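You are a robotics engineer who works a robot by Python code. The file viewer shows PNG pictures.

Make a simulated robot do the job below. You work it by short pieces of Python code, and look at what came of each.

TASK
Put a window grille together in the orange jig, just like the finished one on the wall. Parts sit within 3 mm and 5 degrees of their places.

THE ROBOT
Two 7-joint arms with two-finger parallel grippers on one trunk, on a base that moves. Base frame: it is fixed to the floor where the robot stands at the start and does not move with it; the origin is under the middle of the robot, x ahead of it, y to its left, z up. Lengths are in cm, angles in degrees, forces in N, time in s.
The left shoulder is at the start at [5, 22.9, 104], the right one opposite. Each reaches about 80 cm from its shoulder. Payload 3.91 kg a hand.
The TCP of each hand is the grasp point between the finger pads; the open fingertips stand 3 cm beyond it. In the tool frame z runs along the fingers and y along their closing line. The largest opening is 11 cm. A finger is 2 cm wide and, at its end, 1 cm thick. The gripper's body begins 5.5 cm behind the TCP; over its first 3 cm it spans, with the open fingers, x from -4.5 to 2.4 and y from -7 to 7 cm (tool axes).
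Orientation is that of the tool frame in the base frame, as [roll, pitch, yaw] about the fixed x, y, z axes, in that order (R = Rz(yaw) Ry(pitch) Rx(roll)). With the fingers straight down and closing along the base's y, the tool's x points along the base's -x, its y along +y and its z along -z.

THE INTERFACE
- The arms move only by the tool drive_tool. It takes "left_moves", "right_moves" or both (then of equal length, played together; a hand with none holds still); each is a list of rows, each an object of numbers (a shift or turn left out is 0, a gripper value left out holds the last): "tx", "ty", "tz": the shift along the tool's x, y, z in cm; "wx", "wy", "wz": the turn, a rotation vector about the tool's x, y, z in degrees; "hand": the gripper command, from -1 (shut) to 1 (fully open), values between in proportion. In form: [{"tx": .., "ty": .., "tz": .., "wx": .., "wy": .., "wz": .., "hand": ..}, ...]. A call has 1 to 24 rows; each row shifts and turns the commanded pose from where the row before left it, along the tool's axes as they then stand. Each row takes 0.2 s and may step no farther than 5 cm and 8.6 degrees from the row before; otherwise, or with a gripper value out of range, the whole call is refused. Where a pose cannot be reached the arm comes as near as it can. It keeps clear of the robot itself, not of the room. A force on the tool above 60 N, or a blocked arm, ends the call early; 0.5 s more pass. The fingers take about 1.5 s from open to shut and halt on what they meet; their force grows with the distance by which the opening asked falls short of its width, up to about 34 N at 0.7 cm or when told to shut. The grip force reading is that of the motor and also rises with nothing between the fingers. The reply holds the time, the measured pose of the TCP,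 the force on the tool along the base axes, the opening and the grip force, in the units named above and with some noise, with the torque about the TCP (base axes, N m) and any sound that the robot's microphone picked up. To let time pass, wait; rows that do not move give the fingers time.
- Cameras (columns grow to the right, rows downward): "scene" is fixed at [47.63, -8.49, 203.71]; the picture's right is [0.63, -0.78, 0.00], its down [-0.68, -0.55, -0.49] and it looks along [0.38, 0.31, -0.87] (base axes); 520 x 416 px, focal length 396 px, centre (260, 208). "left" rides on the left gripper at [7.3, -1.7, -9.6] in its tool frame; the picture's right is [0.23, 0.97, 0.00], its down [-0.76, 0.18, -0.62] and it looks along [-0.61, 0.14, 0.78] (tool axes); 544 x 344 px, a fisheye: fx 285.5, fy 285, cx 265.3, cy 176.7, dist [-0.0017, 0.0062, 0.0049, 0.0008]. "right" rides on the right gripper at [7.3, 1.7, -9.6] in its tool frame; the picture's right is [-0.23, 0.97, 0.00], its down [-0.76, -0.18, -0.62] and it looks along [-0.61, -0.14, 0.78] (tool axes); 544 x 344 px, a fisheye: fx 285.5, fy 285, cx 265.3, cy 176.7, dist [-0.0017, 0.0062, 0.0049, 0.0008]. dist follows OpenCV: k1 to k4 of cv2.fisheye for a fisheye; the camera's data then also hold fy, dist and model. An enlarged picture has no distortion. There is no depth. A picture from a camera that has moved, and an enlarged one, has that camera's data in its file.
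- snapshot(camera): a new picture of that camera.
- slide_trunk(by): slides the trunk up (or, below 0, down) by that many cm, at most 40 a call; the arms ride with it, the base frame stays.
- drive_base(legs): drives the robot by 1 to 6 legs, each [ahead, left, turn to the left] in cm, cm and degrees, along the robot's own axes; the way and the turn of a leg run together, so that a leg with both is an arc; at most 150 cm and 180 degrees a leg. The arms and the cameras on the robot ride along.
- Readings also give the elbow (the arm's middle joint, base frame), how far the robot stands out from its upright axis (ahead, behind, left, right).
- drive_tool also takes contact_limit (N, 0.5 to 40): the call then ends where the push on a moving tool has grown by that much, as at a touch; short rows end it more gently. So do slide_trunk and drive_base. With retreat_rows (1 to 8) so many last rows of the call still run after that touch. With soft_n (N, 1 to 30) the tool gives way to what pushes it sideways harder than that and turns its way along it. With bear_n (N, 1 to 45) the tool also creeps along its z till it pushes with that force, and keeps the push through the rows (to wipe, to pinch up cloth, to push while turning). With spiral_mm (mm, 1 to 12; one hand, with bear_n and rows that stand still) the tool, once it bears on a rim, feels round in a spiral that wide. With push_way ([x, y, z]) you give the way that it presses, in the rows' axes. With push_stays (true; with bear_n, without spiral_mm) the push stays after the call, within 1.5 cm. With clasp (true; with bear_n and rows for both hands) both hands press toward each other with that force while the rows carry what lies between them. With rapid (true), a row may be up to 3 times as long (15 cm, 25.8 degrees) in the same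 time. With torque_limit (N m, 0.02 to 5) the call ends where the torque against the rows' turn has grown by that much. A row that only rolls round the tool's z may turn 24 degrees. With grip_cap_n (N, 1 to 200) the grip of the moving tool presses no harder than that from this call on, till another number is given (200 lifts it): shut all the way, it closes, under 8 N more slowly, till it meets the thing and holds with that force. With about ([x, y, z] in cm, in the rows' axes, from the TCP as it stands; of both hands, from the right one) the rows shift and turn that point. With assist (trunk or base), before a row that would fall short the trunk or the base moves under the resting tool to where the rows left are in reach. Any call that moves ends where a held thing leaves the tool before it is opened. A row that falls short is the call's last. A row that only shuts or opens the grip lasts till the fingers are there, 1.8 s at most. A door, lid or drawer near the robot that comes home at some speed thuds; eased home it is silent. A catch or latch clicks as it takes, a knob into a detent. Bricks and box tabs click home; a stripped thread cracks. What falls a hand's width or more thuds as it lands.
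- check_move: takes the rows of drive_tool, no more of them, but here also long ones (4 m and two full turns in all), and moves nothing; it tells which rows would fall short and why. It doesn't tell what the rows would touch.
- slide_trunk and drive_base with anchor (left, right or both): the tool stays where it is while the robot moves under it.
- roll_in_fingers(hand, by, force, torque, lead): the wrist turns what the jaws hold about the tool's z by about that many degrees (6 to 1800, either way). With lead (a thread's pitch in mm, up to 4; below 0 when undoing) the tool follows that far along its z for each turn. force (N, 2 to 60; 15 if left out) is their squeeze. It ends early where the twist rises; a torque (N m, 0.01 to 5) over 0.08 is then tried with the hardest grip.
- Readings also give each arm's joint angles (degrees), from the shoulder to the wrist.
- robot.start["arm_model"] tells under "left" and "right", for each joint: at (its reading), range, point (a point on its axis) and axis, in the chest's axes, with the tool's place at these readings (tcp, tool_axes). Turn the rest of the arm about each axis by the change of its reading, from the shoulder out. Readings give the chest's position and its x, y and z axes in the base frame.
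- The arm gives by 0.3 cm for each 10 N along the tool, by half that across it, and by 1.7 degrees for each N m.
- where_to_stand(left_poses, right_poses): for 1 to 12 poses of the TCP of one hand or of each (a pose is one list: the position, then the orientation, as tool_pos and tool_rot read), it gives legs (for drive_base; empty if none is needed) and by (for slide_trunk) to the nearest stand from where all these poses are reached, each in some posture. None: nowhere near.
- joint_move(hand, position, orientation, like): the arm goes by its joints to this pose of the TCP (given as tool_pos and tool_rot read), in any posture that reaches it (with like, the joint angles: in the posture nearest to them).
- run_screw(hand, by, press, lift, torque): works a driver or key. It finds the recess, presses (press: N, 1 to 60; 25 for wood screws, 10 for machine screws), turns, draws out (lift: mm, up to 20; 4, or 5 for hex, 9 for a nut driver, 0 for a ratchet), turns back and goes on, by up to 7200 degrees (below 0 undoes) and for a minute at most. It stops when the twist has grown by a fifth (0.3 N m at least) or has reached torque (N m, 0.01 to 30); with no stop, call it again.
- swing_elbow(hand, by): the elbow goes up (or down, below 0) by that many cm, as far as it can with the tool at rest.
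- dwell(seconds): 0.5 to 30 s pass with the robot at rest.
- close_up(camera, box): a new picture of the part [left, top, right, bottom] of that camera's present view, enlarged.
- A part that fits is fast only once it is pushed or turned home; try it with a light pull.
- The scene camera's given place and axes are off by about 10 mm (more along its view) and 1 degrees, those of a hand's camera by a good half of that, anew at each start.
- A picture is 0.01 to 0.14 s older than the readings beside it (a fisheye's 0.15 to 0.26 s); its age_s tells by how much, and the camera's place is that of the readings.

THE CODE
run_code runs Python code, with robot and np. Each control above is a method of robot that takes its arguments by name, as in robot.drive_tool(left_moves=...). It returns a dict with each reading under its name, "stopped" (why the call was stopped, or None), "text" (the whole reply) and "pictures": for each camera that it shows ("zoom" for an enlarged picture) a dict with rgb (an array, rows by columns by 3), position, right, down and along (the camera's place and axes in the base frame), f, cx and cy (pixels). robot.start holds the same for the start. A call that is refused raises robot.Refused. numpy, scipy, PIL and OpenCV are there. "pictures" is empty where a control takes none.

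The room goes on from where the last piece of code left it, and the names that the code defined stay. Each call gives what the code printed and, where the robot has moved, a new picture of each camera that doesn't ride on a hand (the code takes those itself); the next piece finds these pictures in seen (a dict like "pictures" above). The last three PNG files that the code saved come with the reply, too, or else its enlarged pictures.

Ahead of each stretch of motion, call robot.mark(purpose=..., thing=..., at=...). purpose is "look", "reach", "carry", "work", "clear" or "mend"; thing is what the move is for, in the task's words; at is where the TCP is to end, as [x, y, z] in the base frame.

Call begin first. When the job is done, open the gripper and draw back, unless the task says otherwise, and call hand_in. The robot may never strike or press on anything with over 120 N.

Request:
begin()

```text
The code runs in /workdir/runs/start0.
t: 0.0
left_tool_pos: [38.27, 23.88, 112.27]
left_tool_rot: [180.0, 0.0, -180.0]
left_contact_force: [0.0, -0.2, -0.2]
left_moment: [-0.01, 0.0, 0.0]
left_opening: 11.01
left_gripper_force: 0.0
left_joint angles: [-18.7, 140.2, 44.8, 98.3, 138.7, -95.3, 39.0]
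left_elbow: [14.28, 41.47, 127.19]
right_tool_pos: [47.14, -7.39, 114.59]
right_tool_rot: [179.9, 0.0, -179.9]
right_contact_force: [-0.1, -0.5, 0.6]
right_moment: [-0.03, 0.01, 0.02]
right_opening: 11.0
right_gripper_force: 0.1
right_joint angles: [121.2, 14.9, -83.1, 64.8, -67.0, 115.2, -123.0]
right_elbow: [30.76, -28.79, 120.18]
trunk travel left (down, up): [-26.0, 24.3]
robot x, y, heading: [0.47, -0.13, -0.2]
stands out: [51.8, 29.5, 49.1, 35.6]
chest position: [-0.05, 0.06, 104.01]
chest axes: [[1.0, 0.0, 0.0], [0.0, 1.0, 0.0], [0.0, 0.0, 1.0]]
at 0 s; pictures: scene
```

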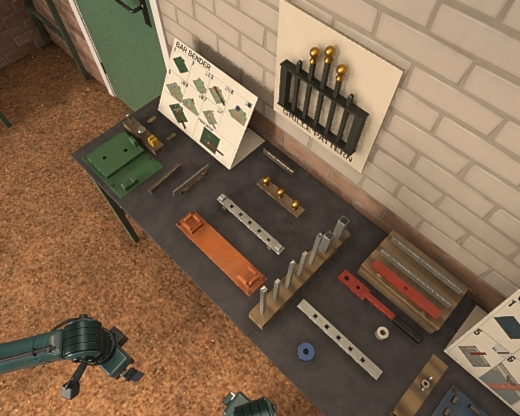

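```python
from PIL import Image
import cv2, json
def save(p,name,scale=1):
    im=Image.fromarray(np.asarray(p['rgb']).astype(np.uint8))
    if scale!=1: im=im.resize((int(im.width*scale),int(im.height*scale)),Image.LANCZOS)
    im.save(name)
print(robot.start.keys())
print({k:(v if k!='rgb' else np.asarray(v).shape) for k,v in robot.start['pictures']['scene'].items()})
z1=robot.close_up(camera='scene',box=[265,30,395,170]);print(z1['text'])
z2=robot.close_up(camera='scene',box=[165,165,315,305])
z3=robot.close_up(camera='scene',box=[235,200,395,390])
print({k:(v if k!='rgb' else np.asarray(v).shape) for k,v in z1['pictures']['zoom'].items()})
```

```text
dict_keys(['stopped', 'text', 't', 'left_tool_pos', 'left_tool_rot', 'left_contact_force', 'left_moment', 'left_opening', 'left_gripper_force', 'left_joint angles', 'left_elbow', 'right_tool_pos', 'right_tool_rot', 'right_contact_force', 'right_moment', 'right_opening', 'right_gripper_force', 'right_joint angles', 'right_elbow', 'trunk travel left (down, up)', 'robot x, y, heading', 'stands out', 'chest position', 'chest axes', 'pictures', 'arm_model'])
{'position': array([ 47.63,  -8.49, 203.71]), 'right': array([ 0.632, -0.775,  0.   ]), 'down': array([-0.6761, -0.5514, -0.4887]), 'along': array([ 0.3787,  0.3088, -0.8725]), 'f': 395.9, 'cx': 260.0, 'cy': 208.0, 'age_s': 0.04, 'rgb': (416, 520, 3)}
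2.97 times; it has an f, cx and cy of its own
{'position': array([ 47.63,  -8.49, 203.71]), 'right': array([ 0.632, -0.775,  0.   ]), 'down': array([-0.6761, -0.5514, -0.4887]), 'along': array([ 0.3787,  0.3088, -0.8725]), 'f': 1176.3, 'cx': 52.0, 'cy': 528.9, 'age_s': 0.04, 'rgb': (416, 520, 3)}
at 0 s; pictures: 002_zoom.png, 003_zoom.png, 004_zoom.png
```

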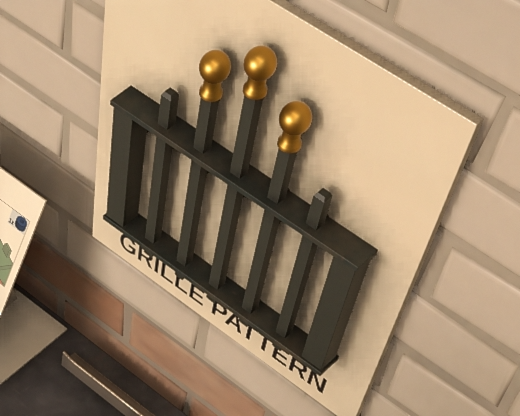

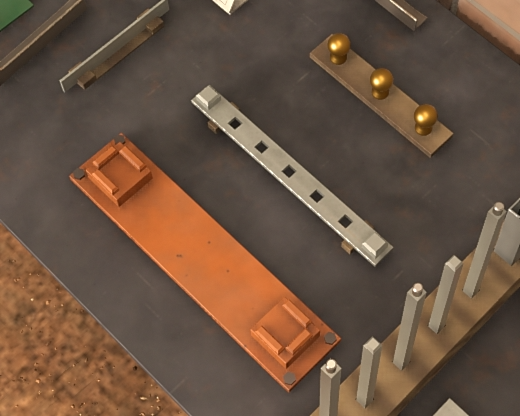

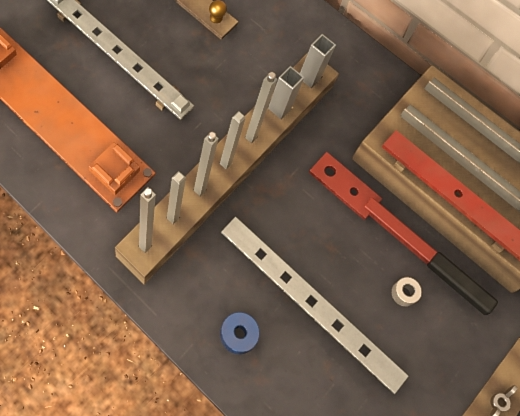

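```python
def zoom(cam,box,name=None,scale=2):
    p=robot.close_up(camera=cam,box=box)['pictures']['zoom']
    if name: save(p,name,scale)
    return p
za=zoom('scene',[170,200,257,270],'a.png')
zb=zoom('scene',[205,185,292,260],'b.png')
zc=zoom('scene',[210,250,297,335],'c.png')
```

```text
at 0 s; pictures: a.png, b.png, c.png
```

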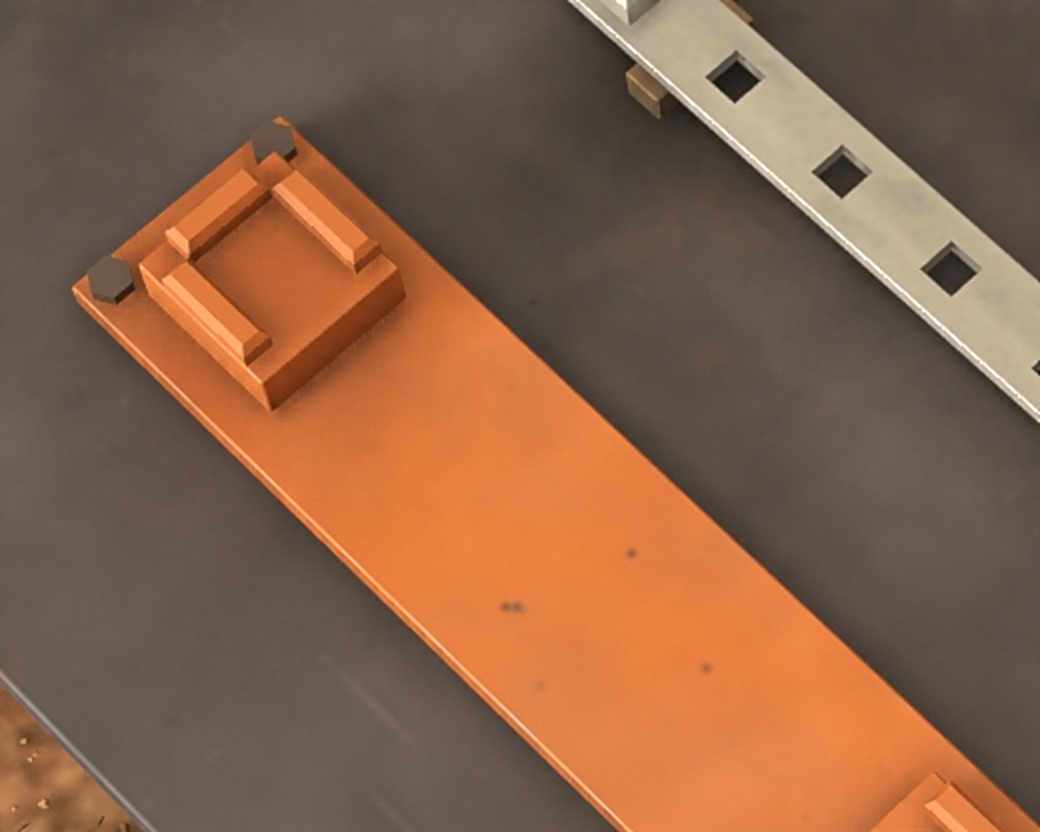

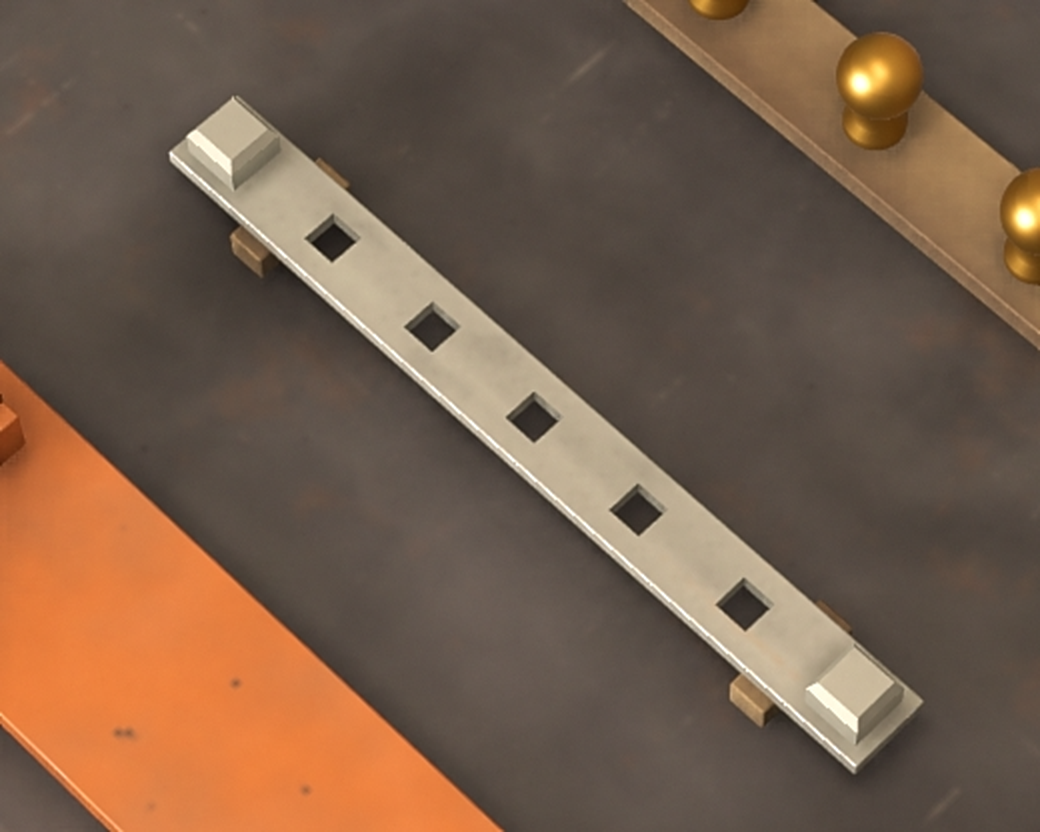

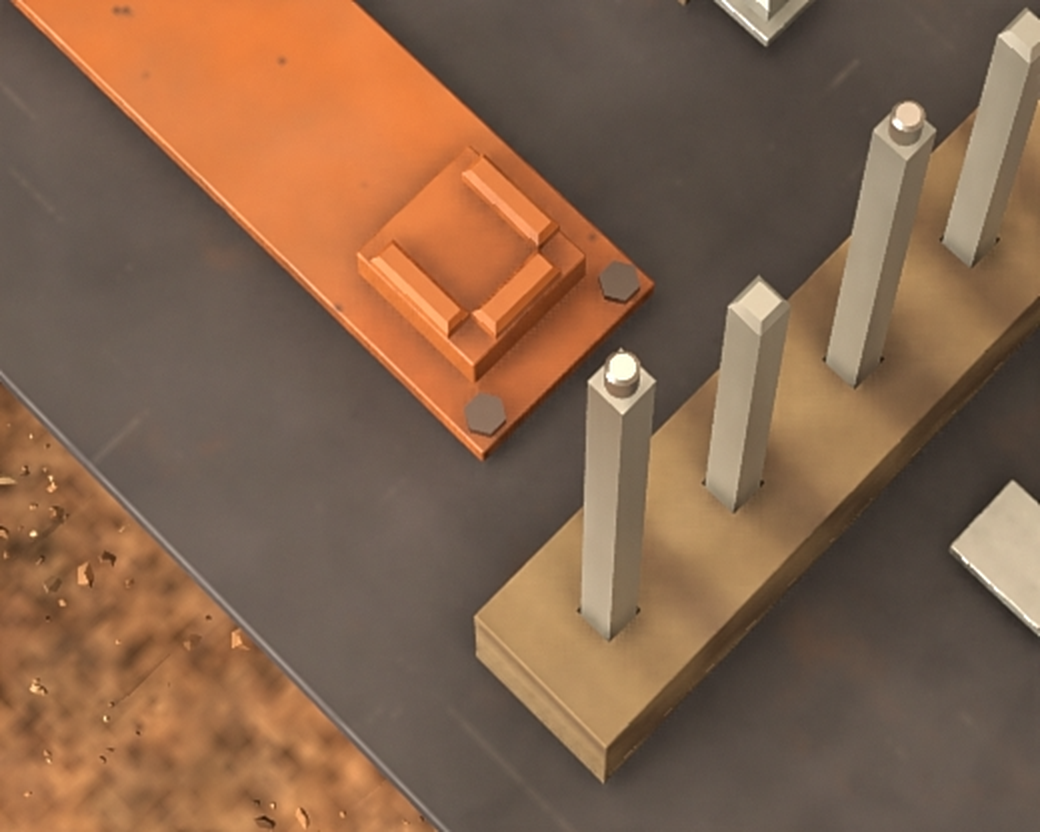

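```python
zd=zoom('scene',[277,210,364,285],'a.png')
ze=zoom('scene',[285,295,395,385],'b.png')
zf=zoom('scene',[240,155,327,225],'c.png')
```

```text
at 0 s; pictures: a.png, b.png, c.png
```

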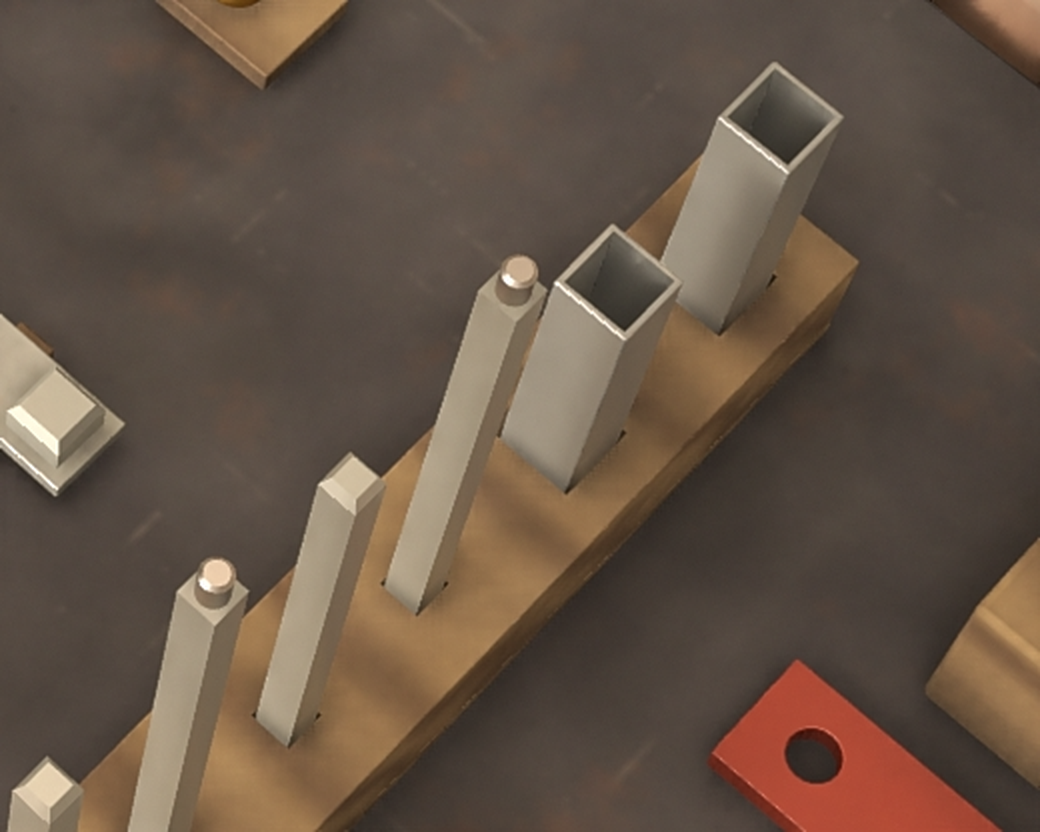

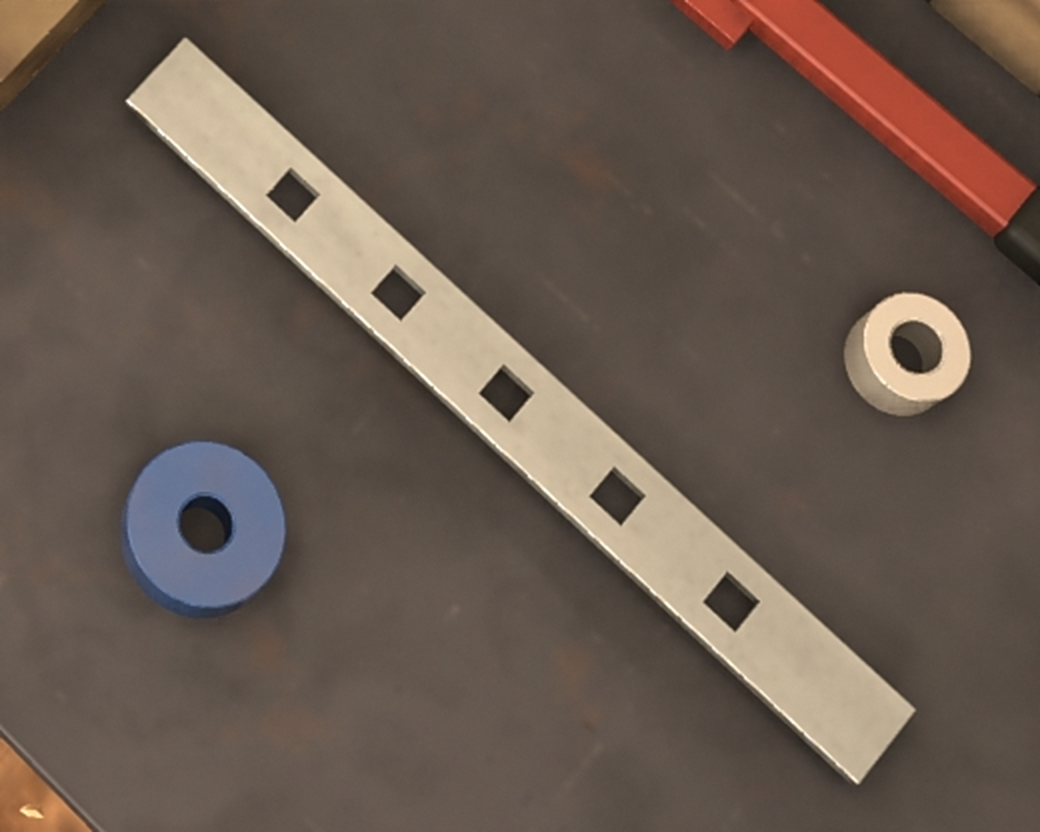

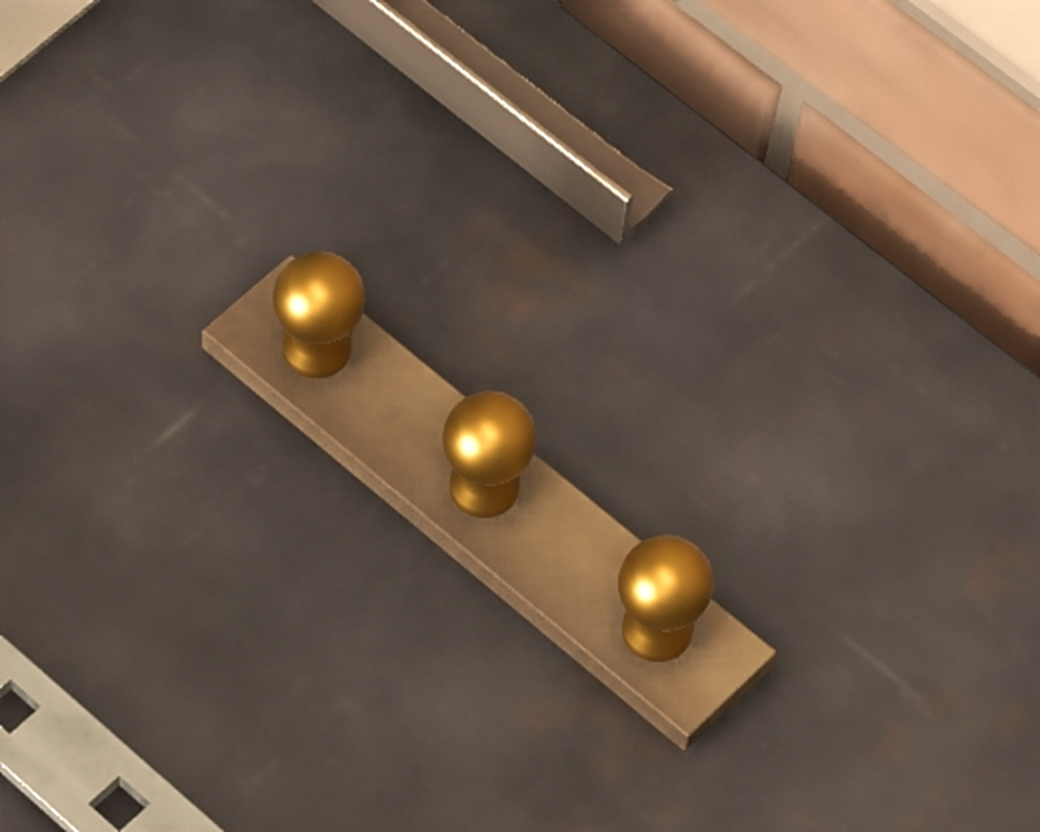

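```python
zg=zoom('scene',[270,40,360,112],'a.png')
zh=zoom('scene',[285,85,375,160],'b.png')
sc=robot.snapshot(camera='scene')['pictures']['scene'];save(sc,'c.png',2)
print(robot.start['arm_model'])
```

```text
{'left': {'at': [-18.75, 140.19, 44.75, 98.26, 138.72, -95.28, 39.04], 'range': [[-66.0, 170.0], [-23.0, 147.0], [-147.0, 147.0], [2.0, 144.0], [-164.0, 164.0], [-115.0, 115.0], [-172.0, 172.0]], 'point': [[5.0, 16.46, 0.0], [5.0, 22.9, 0.0], [7.3, 28.85, 6.77], [14.29, 41.67, 22.95], [22.44, 36.76, 25.33], [38.21, 23.96, 27.21], [38.22, 23.96, 21.71]], 'axis': [[0.0, -1.0, 0.0], [0.947, 0.0, -0.3214], [-0.2469, -0.6402, -0.7274], [0.5206, 0.5455, -0.6568], [-0.7734, 0.6272, -0.0921], [-0.6298, -0.7767, -0.0002], [-0.0002, -0.0001, 1.0]], 'slides': [False, False, False, False, False, False, False], 'tcp': [38.22, 23.96, 8.21], 'tool_axes': [[-1.0, -0.0001, -0.0002], [-0.0001, 1.0, 0.0001], [0.0002, 0.0001, -1.0]]}, 'right': {'at': [121.19, 14.86, -83.11, 64.77, -67.04, 115.16, -123.0], 'range': [[-66.0, 170.0], [-23.0, 147.0], [-147.0, 147.0], [2.0, 144.0], [-164.0, 164.0], [-115.0, 115.0], [-172.0, 172.0]], 'point': [[5.0, -16.46, 0.0], [5.0, -22.9, 0.0], [12.69, -25.29, 4.66], [30.94, -28.93, 15.99], [37.04, -22.93, 20.78], [47.1, -7.45, 29.46], [47.1, -7.45, 23.96]], 'axis': [[0.0, -1.0, 0.0], [0.5179, 0.0, -0.8554], [0.8268, -0.2565, 0.5006], [-0.5405, -0.1159, 0.8333], [0.4933, 0.7587, 0.4255], [-0.8384, 0.545, 0.0001], [0.0001, 0.0004, -1.0]], 'slides': [False, False, False, False, False, False, False], 'tcp': [47.11, -7.45, 10.46], 'tool_axes': [[-1.0, 0.0005, -0.0001], [0.0005, 1.0, 0.0004], [0.0001, 0.0004, -1.0]]}}
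at 0 s; pictures: a.png, b.png, c.png
```

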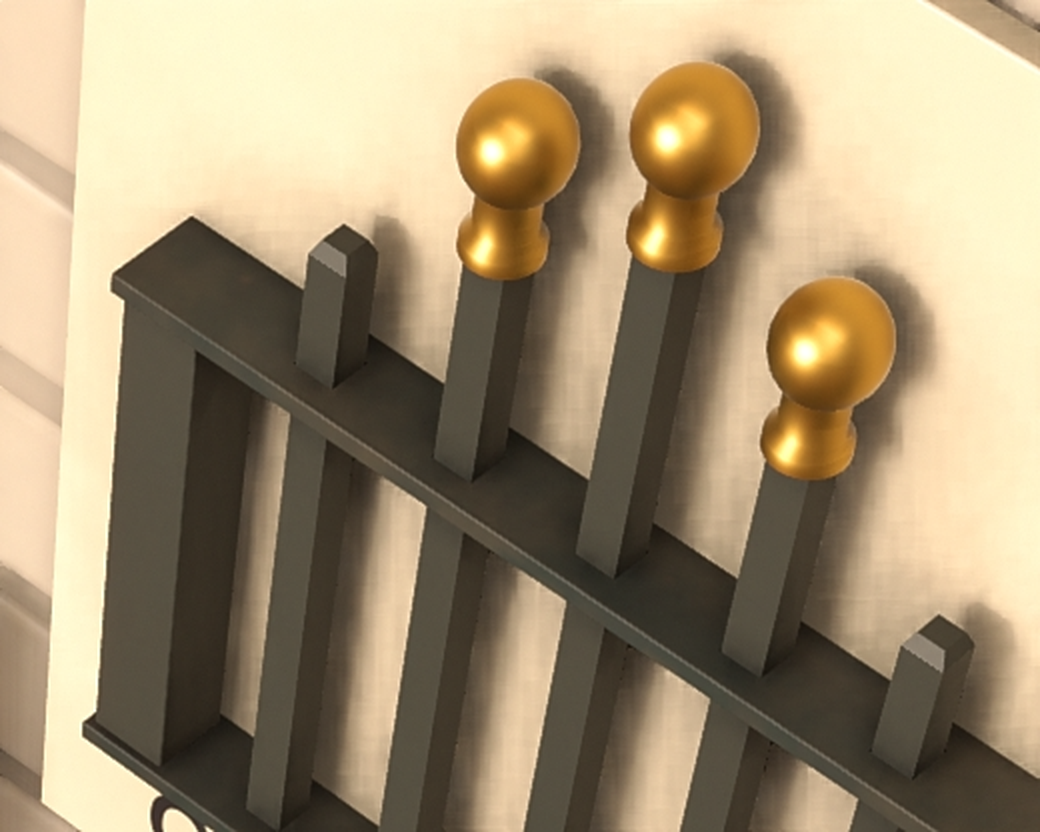

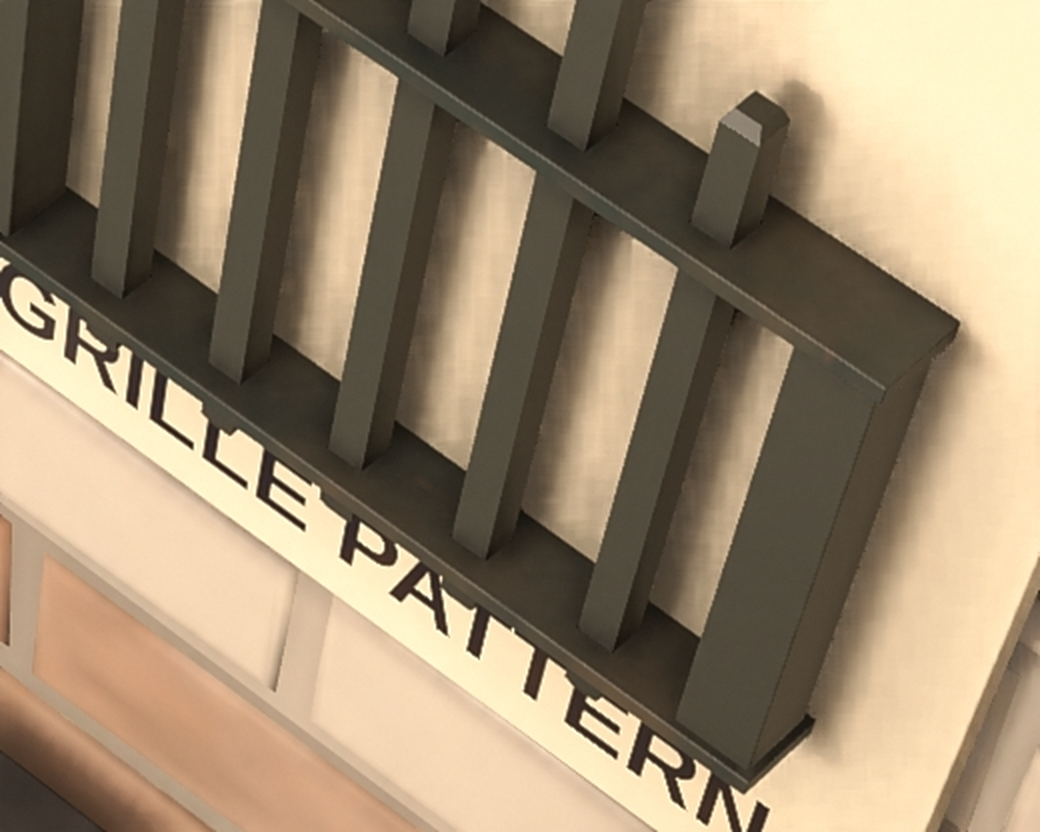

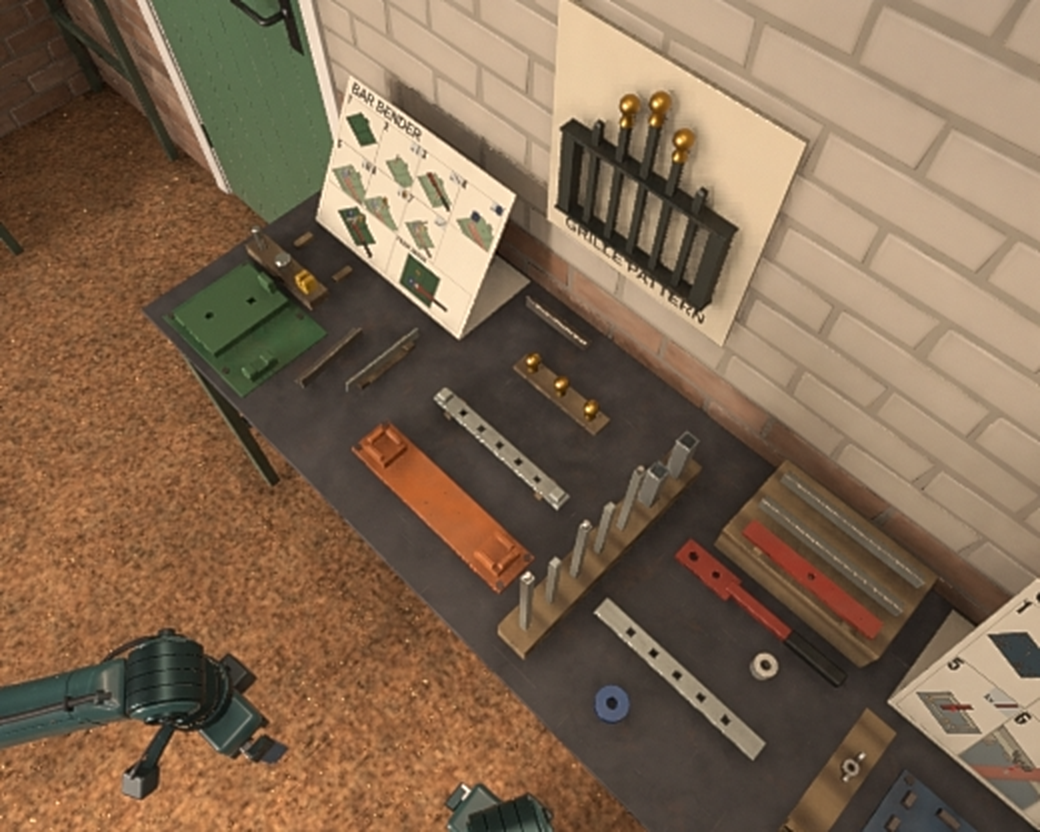

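```python
L0=robot.snapshot(camera='left')['pictures']['left'];R0=robot.snapshot(camera='right')['pictures']['right']
save(L0,'a.png',2);save(R0,'b.png',2)
print({k:(v if k!='rgb' else np.asarray(v).shape) for k,v in L0.items()})
print({k:(v if k!='rgb' else np.asarray(v).shape) for k,v in R0.items()})
import time
```

```text
{'position': array([ 30.97,  22.36, 121.71]), 'right': array([-2.273e-01,  9.738e-01, -3.000e-04]), 'down': array([0.7611, 0.1778, 0.6239]), 'along': array([ 0.6075,  0.1415, -0.7815]), 'f': 285.5, 'cx': 265.3, 'cy': 176.7, 'fy': 285.0, 'dist': array([-0.0017,  0.0062,  0.0049,  0.0008]), 'model': 'fisheye', 'age_s': 0.207, 'rgb': (344, 544, 3)}
{'position': array([ 39.79,  -5.79, 124.13]), 'right': array([2.269e-01, 9.739e-01, 6.000e-04]), 'down': array([ 0.7617, -0.1779,  0.623 ]), 'along': array([ 0.6068, -0.1409, -0.7822]), 'f': 285.5, 'cx': 265.3, 'cy': 176.7, 'fy': 285.0, 'dist': array([-0.0017,  0.0062,  0.0049,  0.0008]), 'model': 'fisheye', 'age_s': 0.207, 'rgb': (344, 544, 3)}
at 0 s; pictures: a.png, b.png
```

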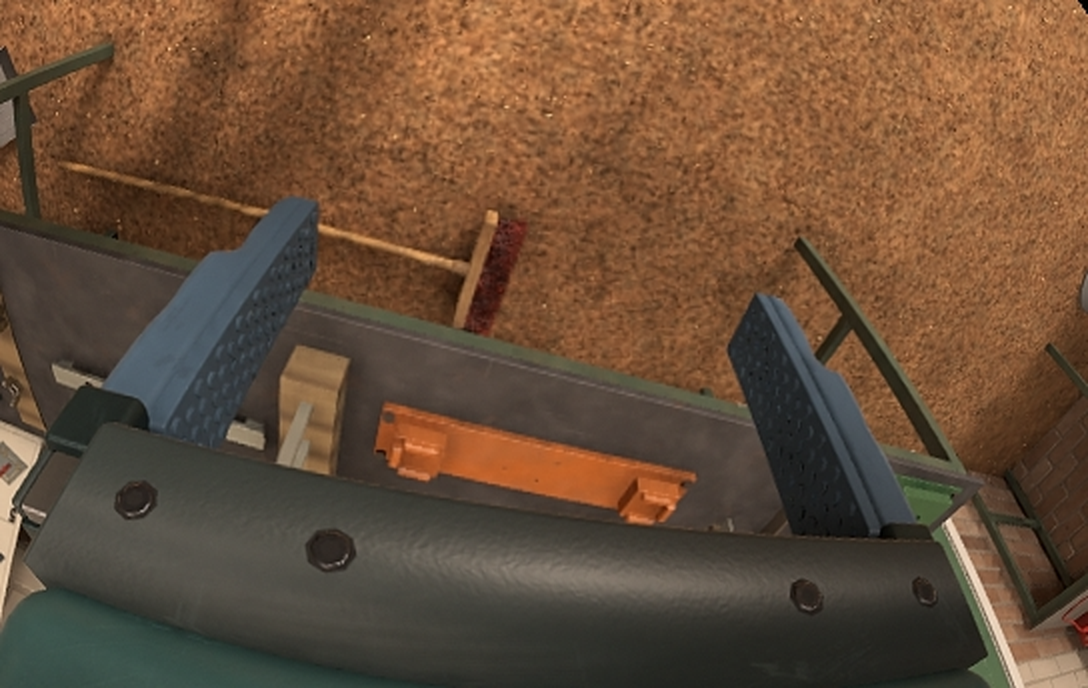

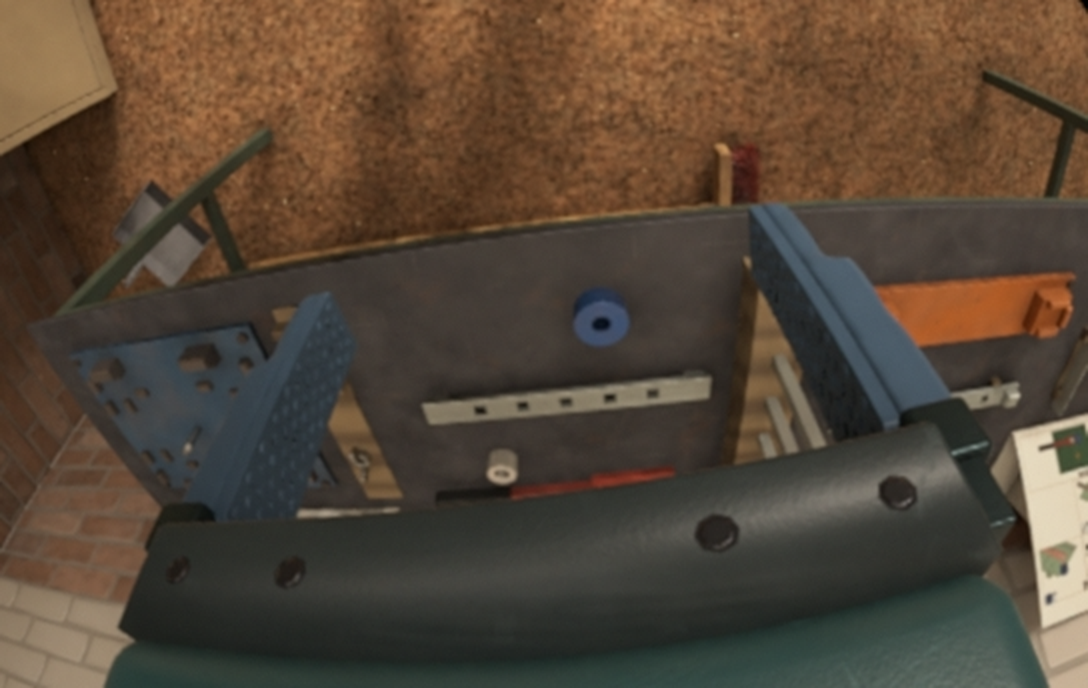

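```python
def ray(p,u,v):
    if p.get('model')=='fisheye':
        K=np.array([[p['f'],0,p['cx']],[0,p['fy'],p['cy']],[0,0,1.]])
        x,y=cv2.fisheye.undistortPoints(np.array([[[u,v]]],float),K,np.array(p['dist'],float)).ravel()
    else:
        x=(u-p['cx'])/p['f'];y=(v-p['cy'])/p.get('fy',p['f'])
    d=np.array(p['right'])*x+np.array(p['down'])*y+np.array(p['along'])
    return np.array(p['position'],float),d/np.linalg.norm(d)
def onz(p,u,v,z,s=2):
    o,d=ray(p,u/s,v/s);return o+d*(z-o[2])/d[2]
def tri(obs,s=2):
    A=np.zeros((3,3));b=np.zeros(3);rs=[]
    for p,u,v in obs:
        o,d=ray(p,u/s,v/s);M=np.eye(3)-np.outer(d,d);A+=M;b+=M@o;rs.append((o,M))
    X=np.linalg.solve(A,b)
    return X,[round(float(np.linalg.norm(M@(X-o))),2) for o,M in rs]
def proj(p,X,s=2):
    X=np.asarray(X,float)-np.array(p['position'])
    c=np.array([X@p['right'],X@p['down'],X@p['along']])
    if p.get('model')=='fisheye':
        r=np.hypot(c[0],c[1]);th=np.arctan2(r,c[2]);k=p['dist']
        td=th*(1+k[0]*th**2+k[1]*th**4+k[2]*th**6+k[3]*th**8)
        return np.array([p['f']*td*c[0]/r+p['cx'],p['fy']*td*c[1]/r+p['cy']])*s
    return np.array([p['f']*c[0]/c[2]+p['cx'],p.get('fy',p['f'])*c[1]/c[2]+p['cy']])*s
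np.set_printoptions(precision=2,suppress=True,linewidth=150)
l1=zoom('left',[130,160,250,250],'a.png')
l2=zoom('left',[270,200,370,280],'b.png')
r1=zoom('right',[200,130,370,250],'c.png')
print({k:(v if k!='rgb' else np.asarray(v).shape) for k,v in l1.items()})
```

```text
{'position': array([ 30.97,  22.36, 121.71]), 'right': array([-0.23,  0.97, -0.  ]), 'down': array([0.76, 0.18, 0.62]), 'along': array([ 0.61,  0.14, -0.78]), 'f': 1152.2, 'cx': 605.6, 'cy': 144.1, 'age_s': 0.207, 'rgb': (544, 544, 3)}
at 0 s; pictures: a.png, b.png, c.png
```

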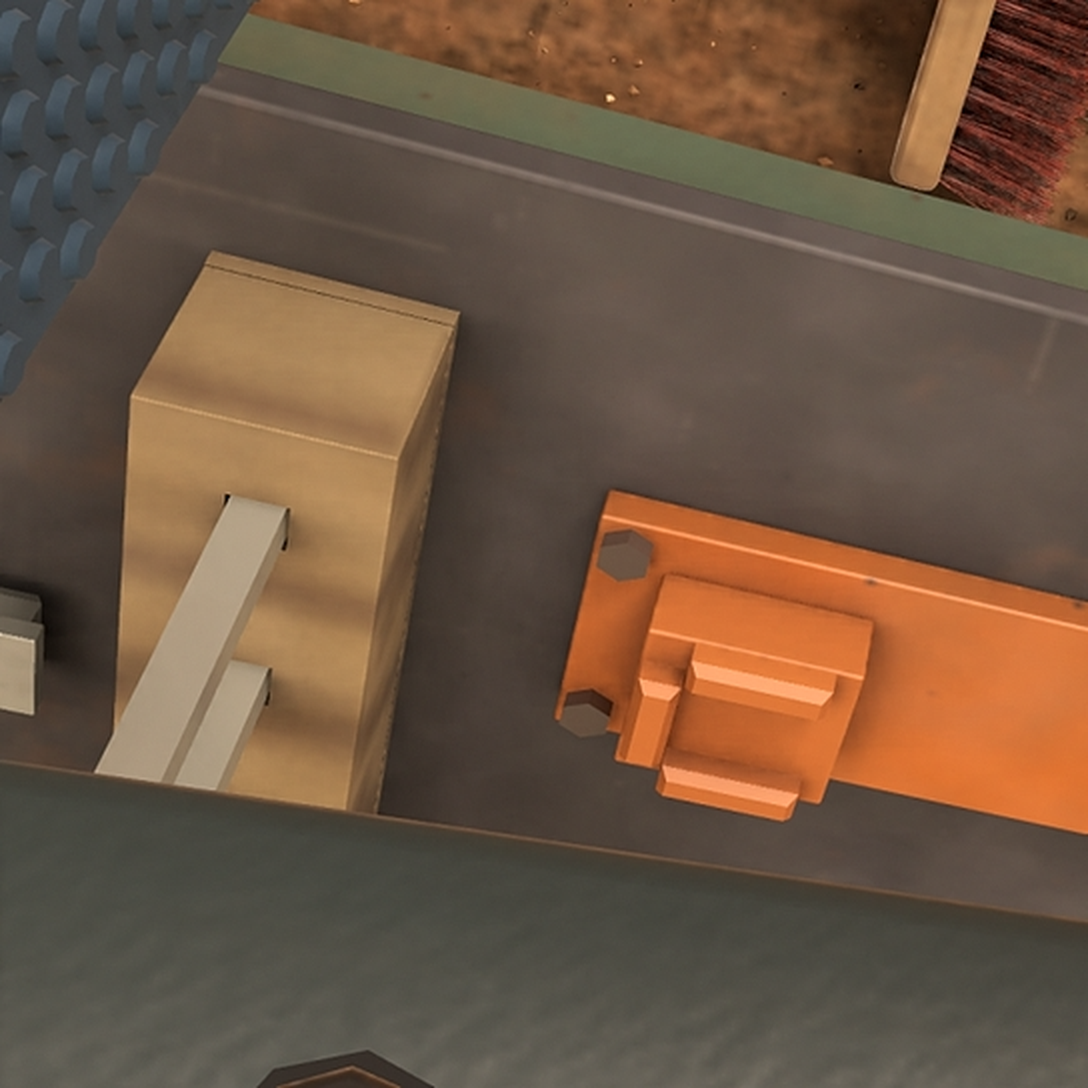

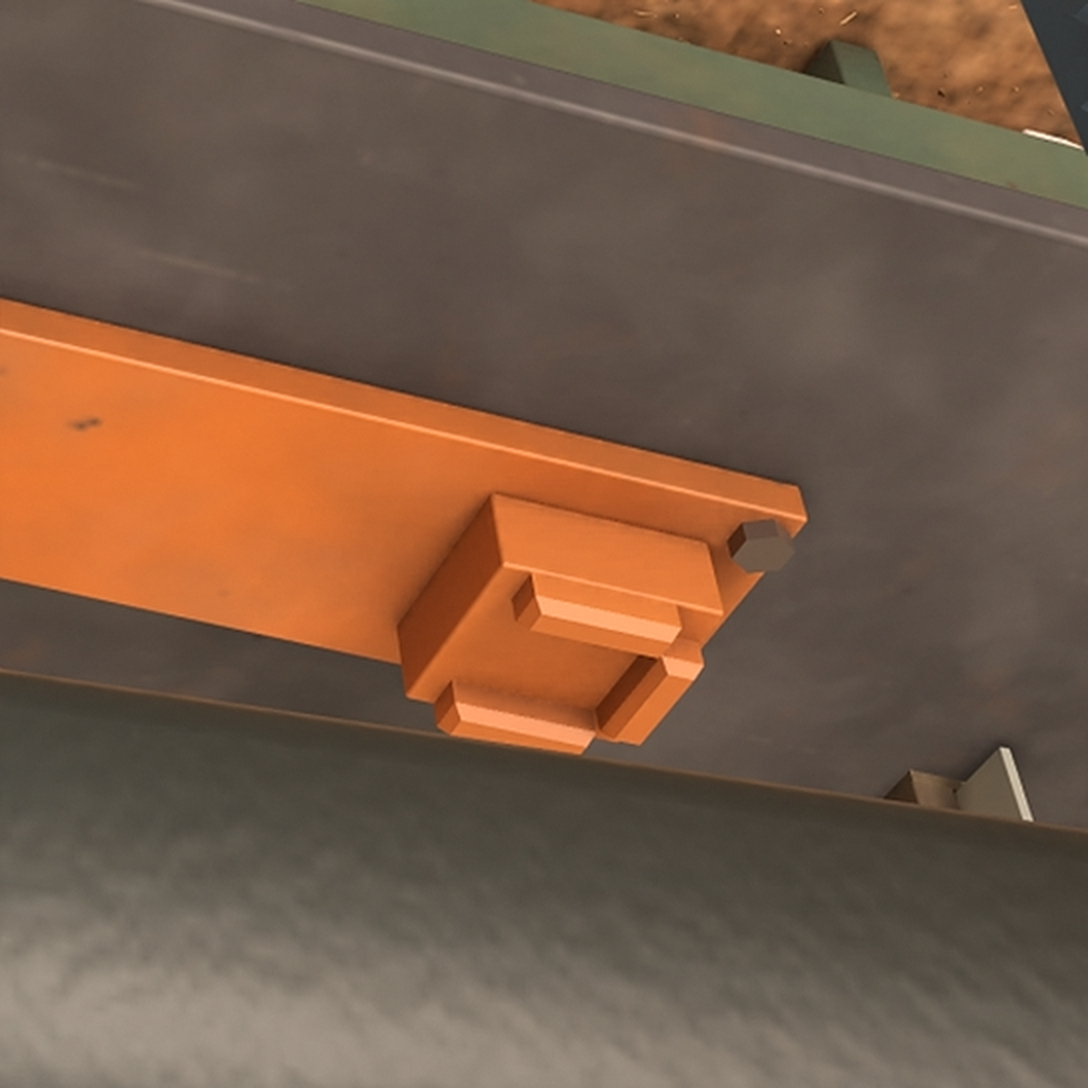

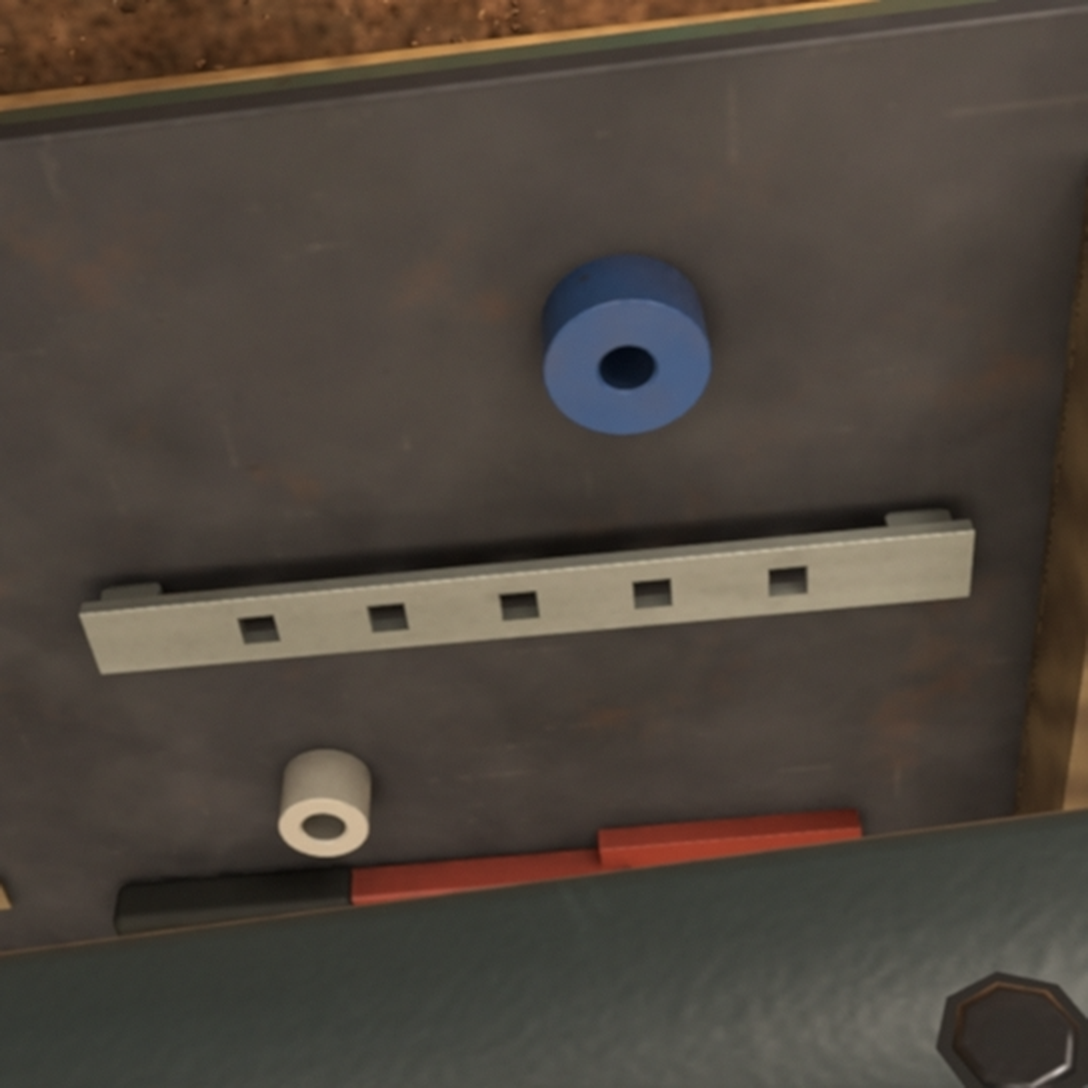

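```python
P={'boltNR':[(zc,485,413),(l1,623,559)],'boltFR':[(zc,619,281),(l1,584,716)],'plateNR':[(zc,484,453),(l1,604,513)],
'rackNL':[(zc,475,619),(l1,398,458)],'rackNR':[(zc,606,745),(l1,132,397)],'rackNLb':[(zc,477,659),(l1,460,312)],'rackNRb':[(zc,605,783),(l1,212,251)],
'boltNL':[(za,110,277),(l2,763,553)],'plateNL':[(za,73,289),(l2,806,519)],'spot':[(za,511,607),(l2,84,425)],
'trNL':[(ze,127,101),(r1,975,531)],'trFL':[(ze,185,38),(r1,970,596)],'trNR':[(ze,857,782),(r1,81,615)],'trFR':[(ze,915,711),(r1,101,674)],
'blue':[(ze,206,522),(r1,627,367)],'white':[(ze,916,347),(r1,324,826)]}
for k,v in P.items(): print(k,*tri(v))
r2=zoom('right',[430,120,544,220],'a.png')
r3=zoom('right',[340,120,440,240],'b.png')
l3=zoom('left',[10,160,150,240],'c.png')
```

```text
boltNR [75.03 17.73 80.64] [0.42, 0.42]
boltFR [81.26 17.15 80.66] [0.43, 0.43]
plateNR [74.12 17.05 80.04] [0.41, 0.41]
rackNL [69.02 13.06 84.36] [0.38, 0.38]
rackNR [68.53  7.5  84.4 ] [0.46, 0.46]
rackNLb [68.99 13.13 79.27] [0.39, 0.39]
rackNRb [68.5   7.49 79.29] [0.46, 0.46]
boltNL [78.48 52.92 80.61] [0.17, 0.17]
plateNL [77.63 53.73 80.13] [0.16, 0.16]
spot [78.23 36.7  80.24] [0.32, 0.32]
trNL [81.3   3.96 80.33] [0.16, 0.16]
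trFL [84.3   3.71 80.34] [0.15, 0.15]
trNR [ 78.59 -26.67  79.86] [0.12, 0.12]
trFR [ 81.54 -26.98  79.89] [0.1, 0.1]
blue [72.02 -6.28 80.13] [0.01, 0.01]
white [ 91.17 -21.17  80.29] [0.03, 0.03]
at 0 s; pictures: a.png, b.png, c.png
```

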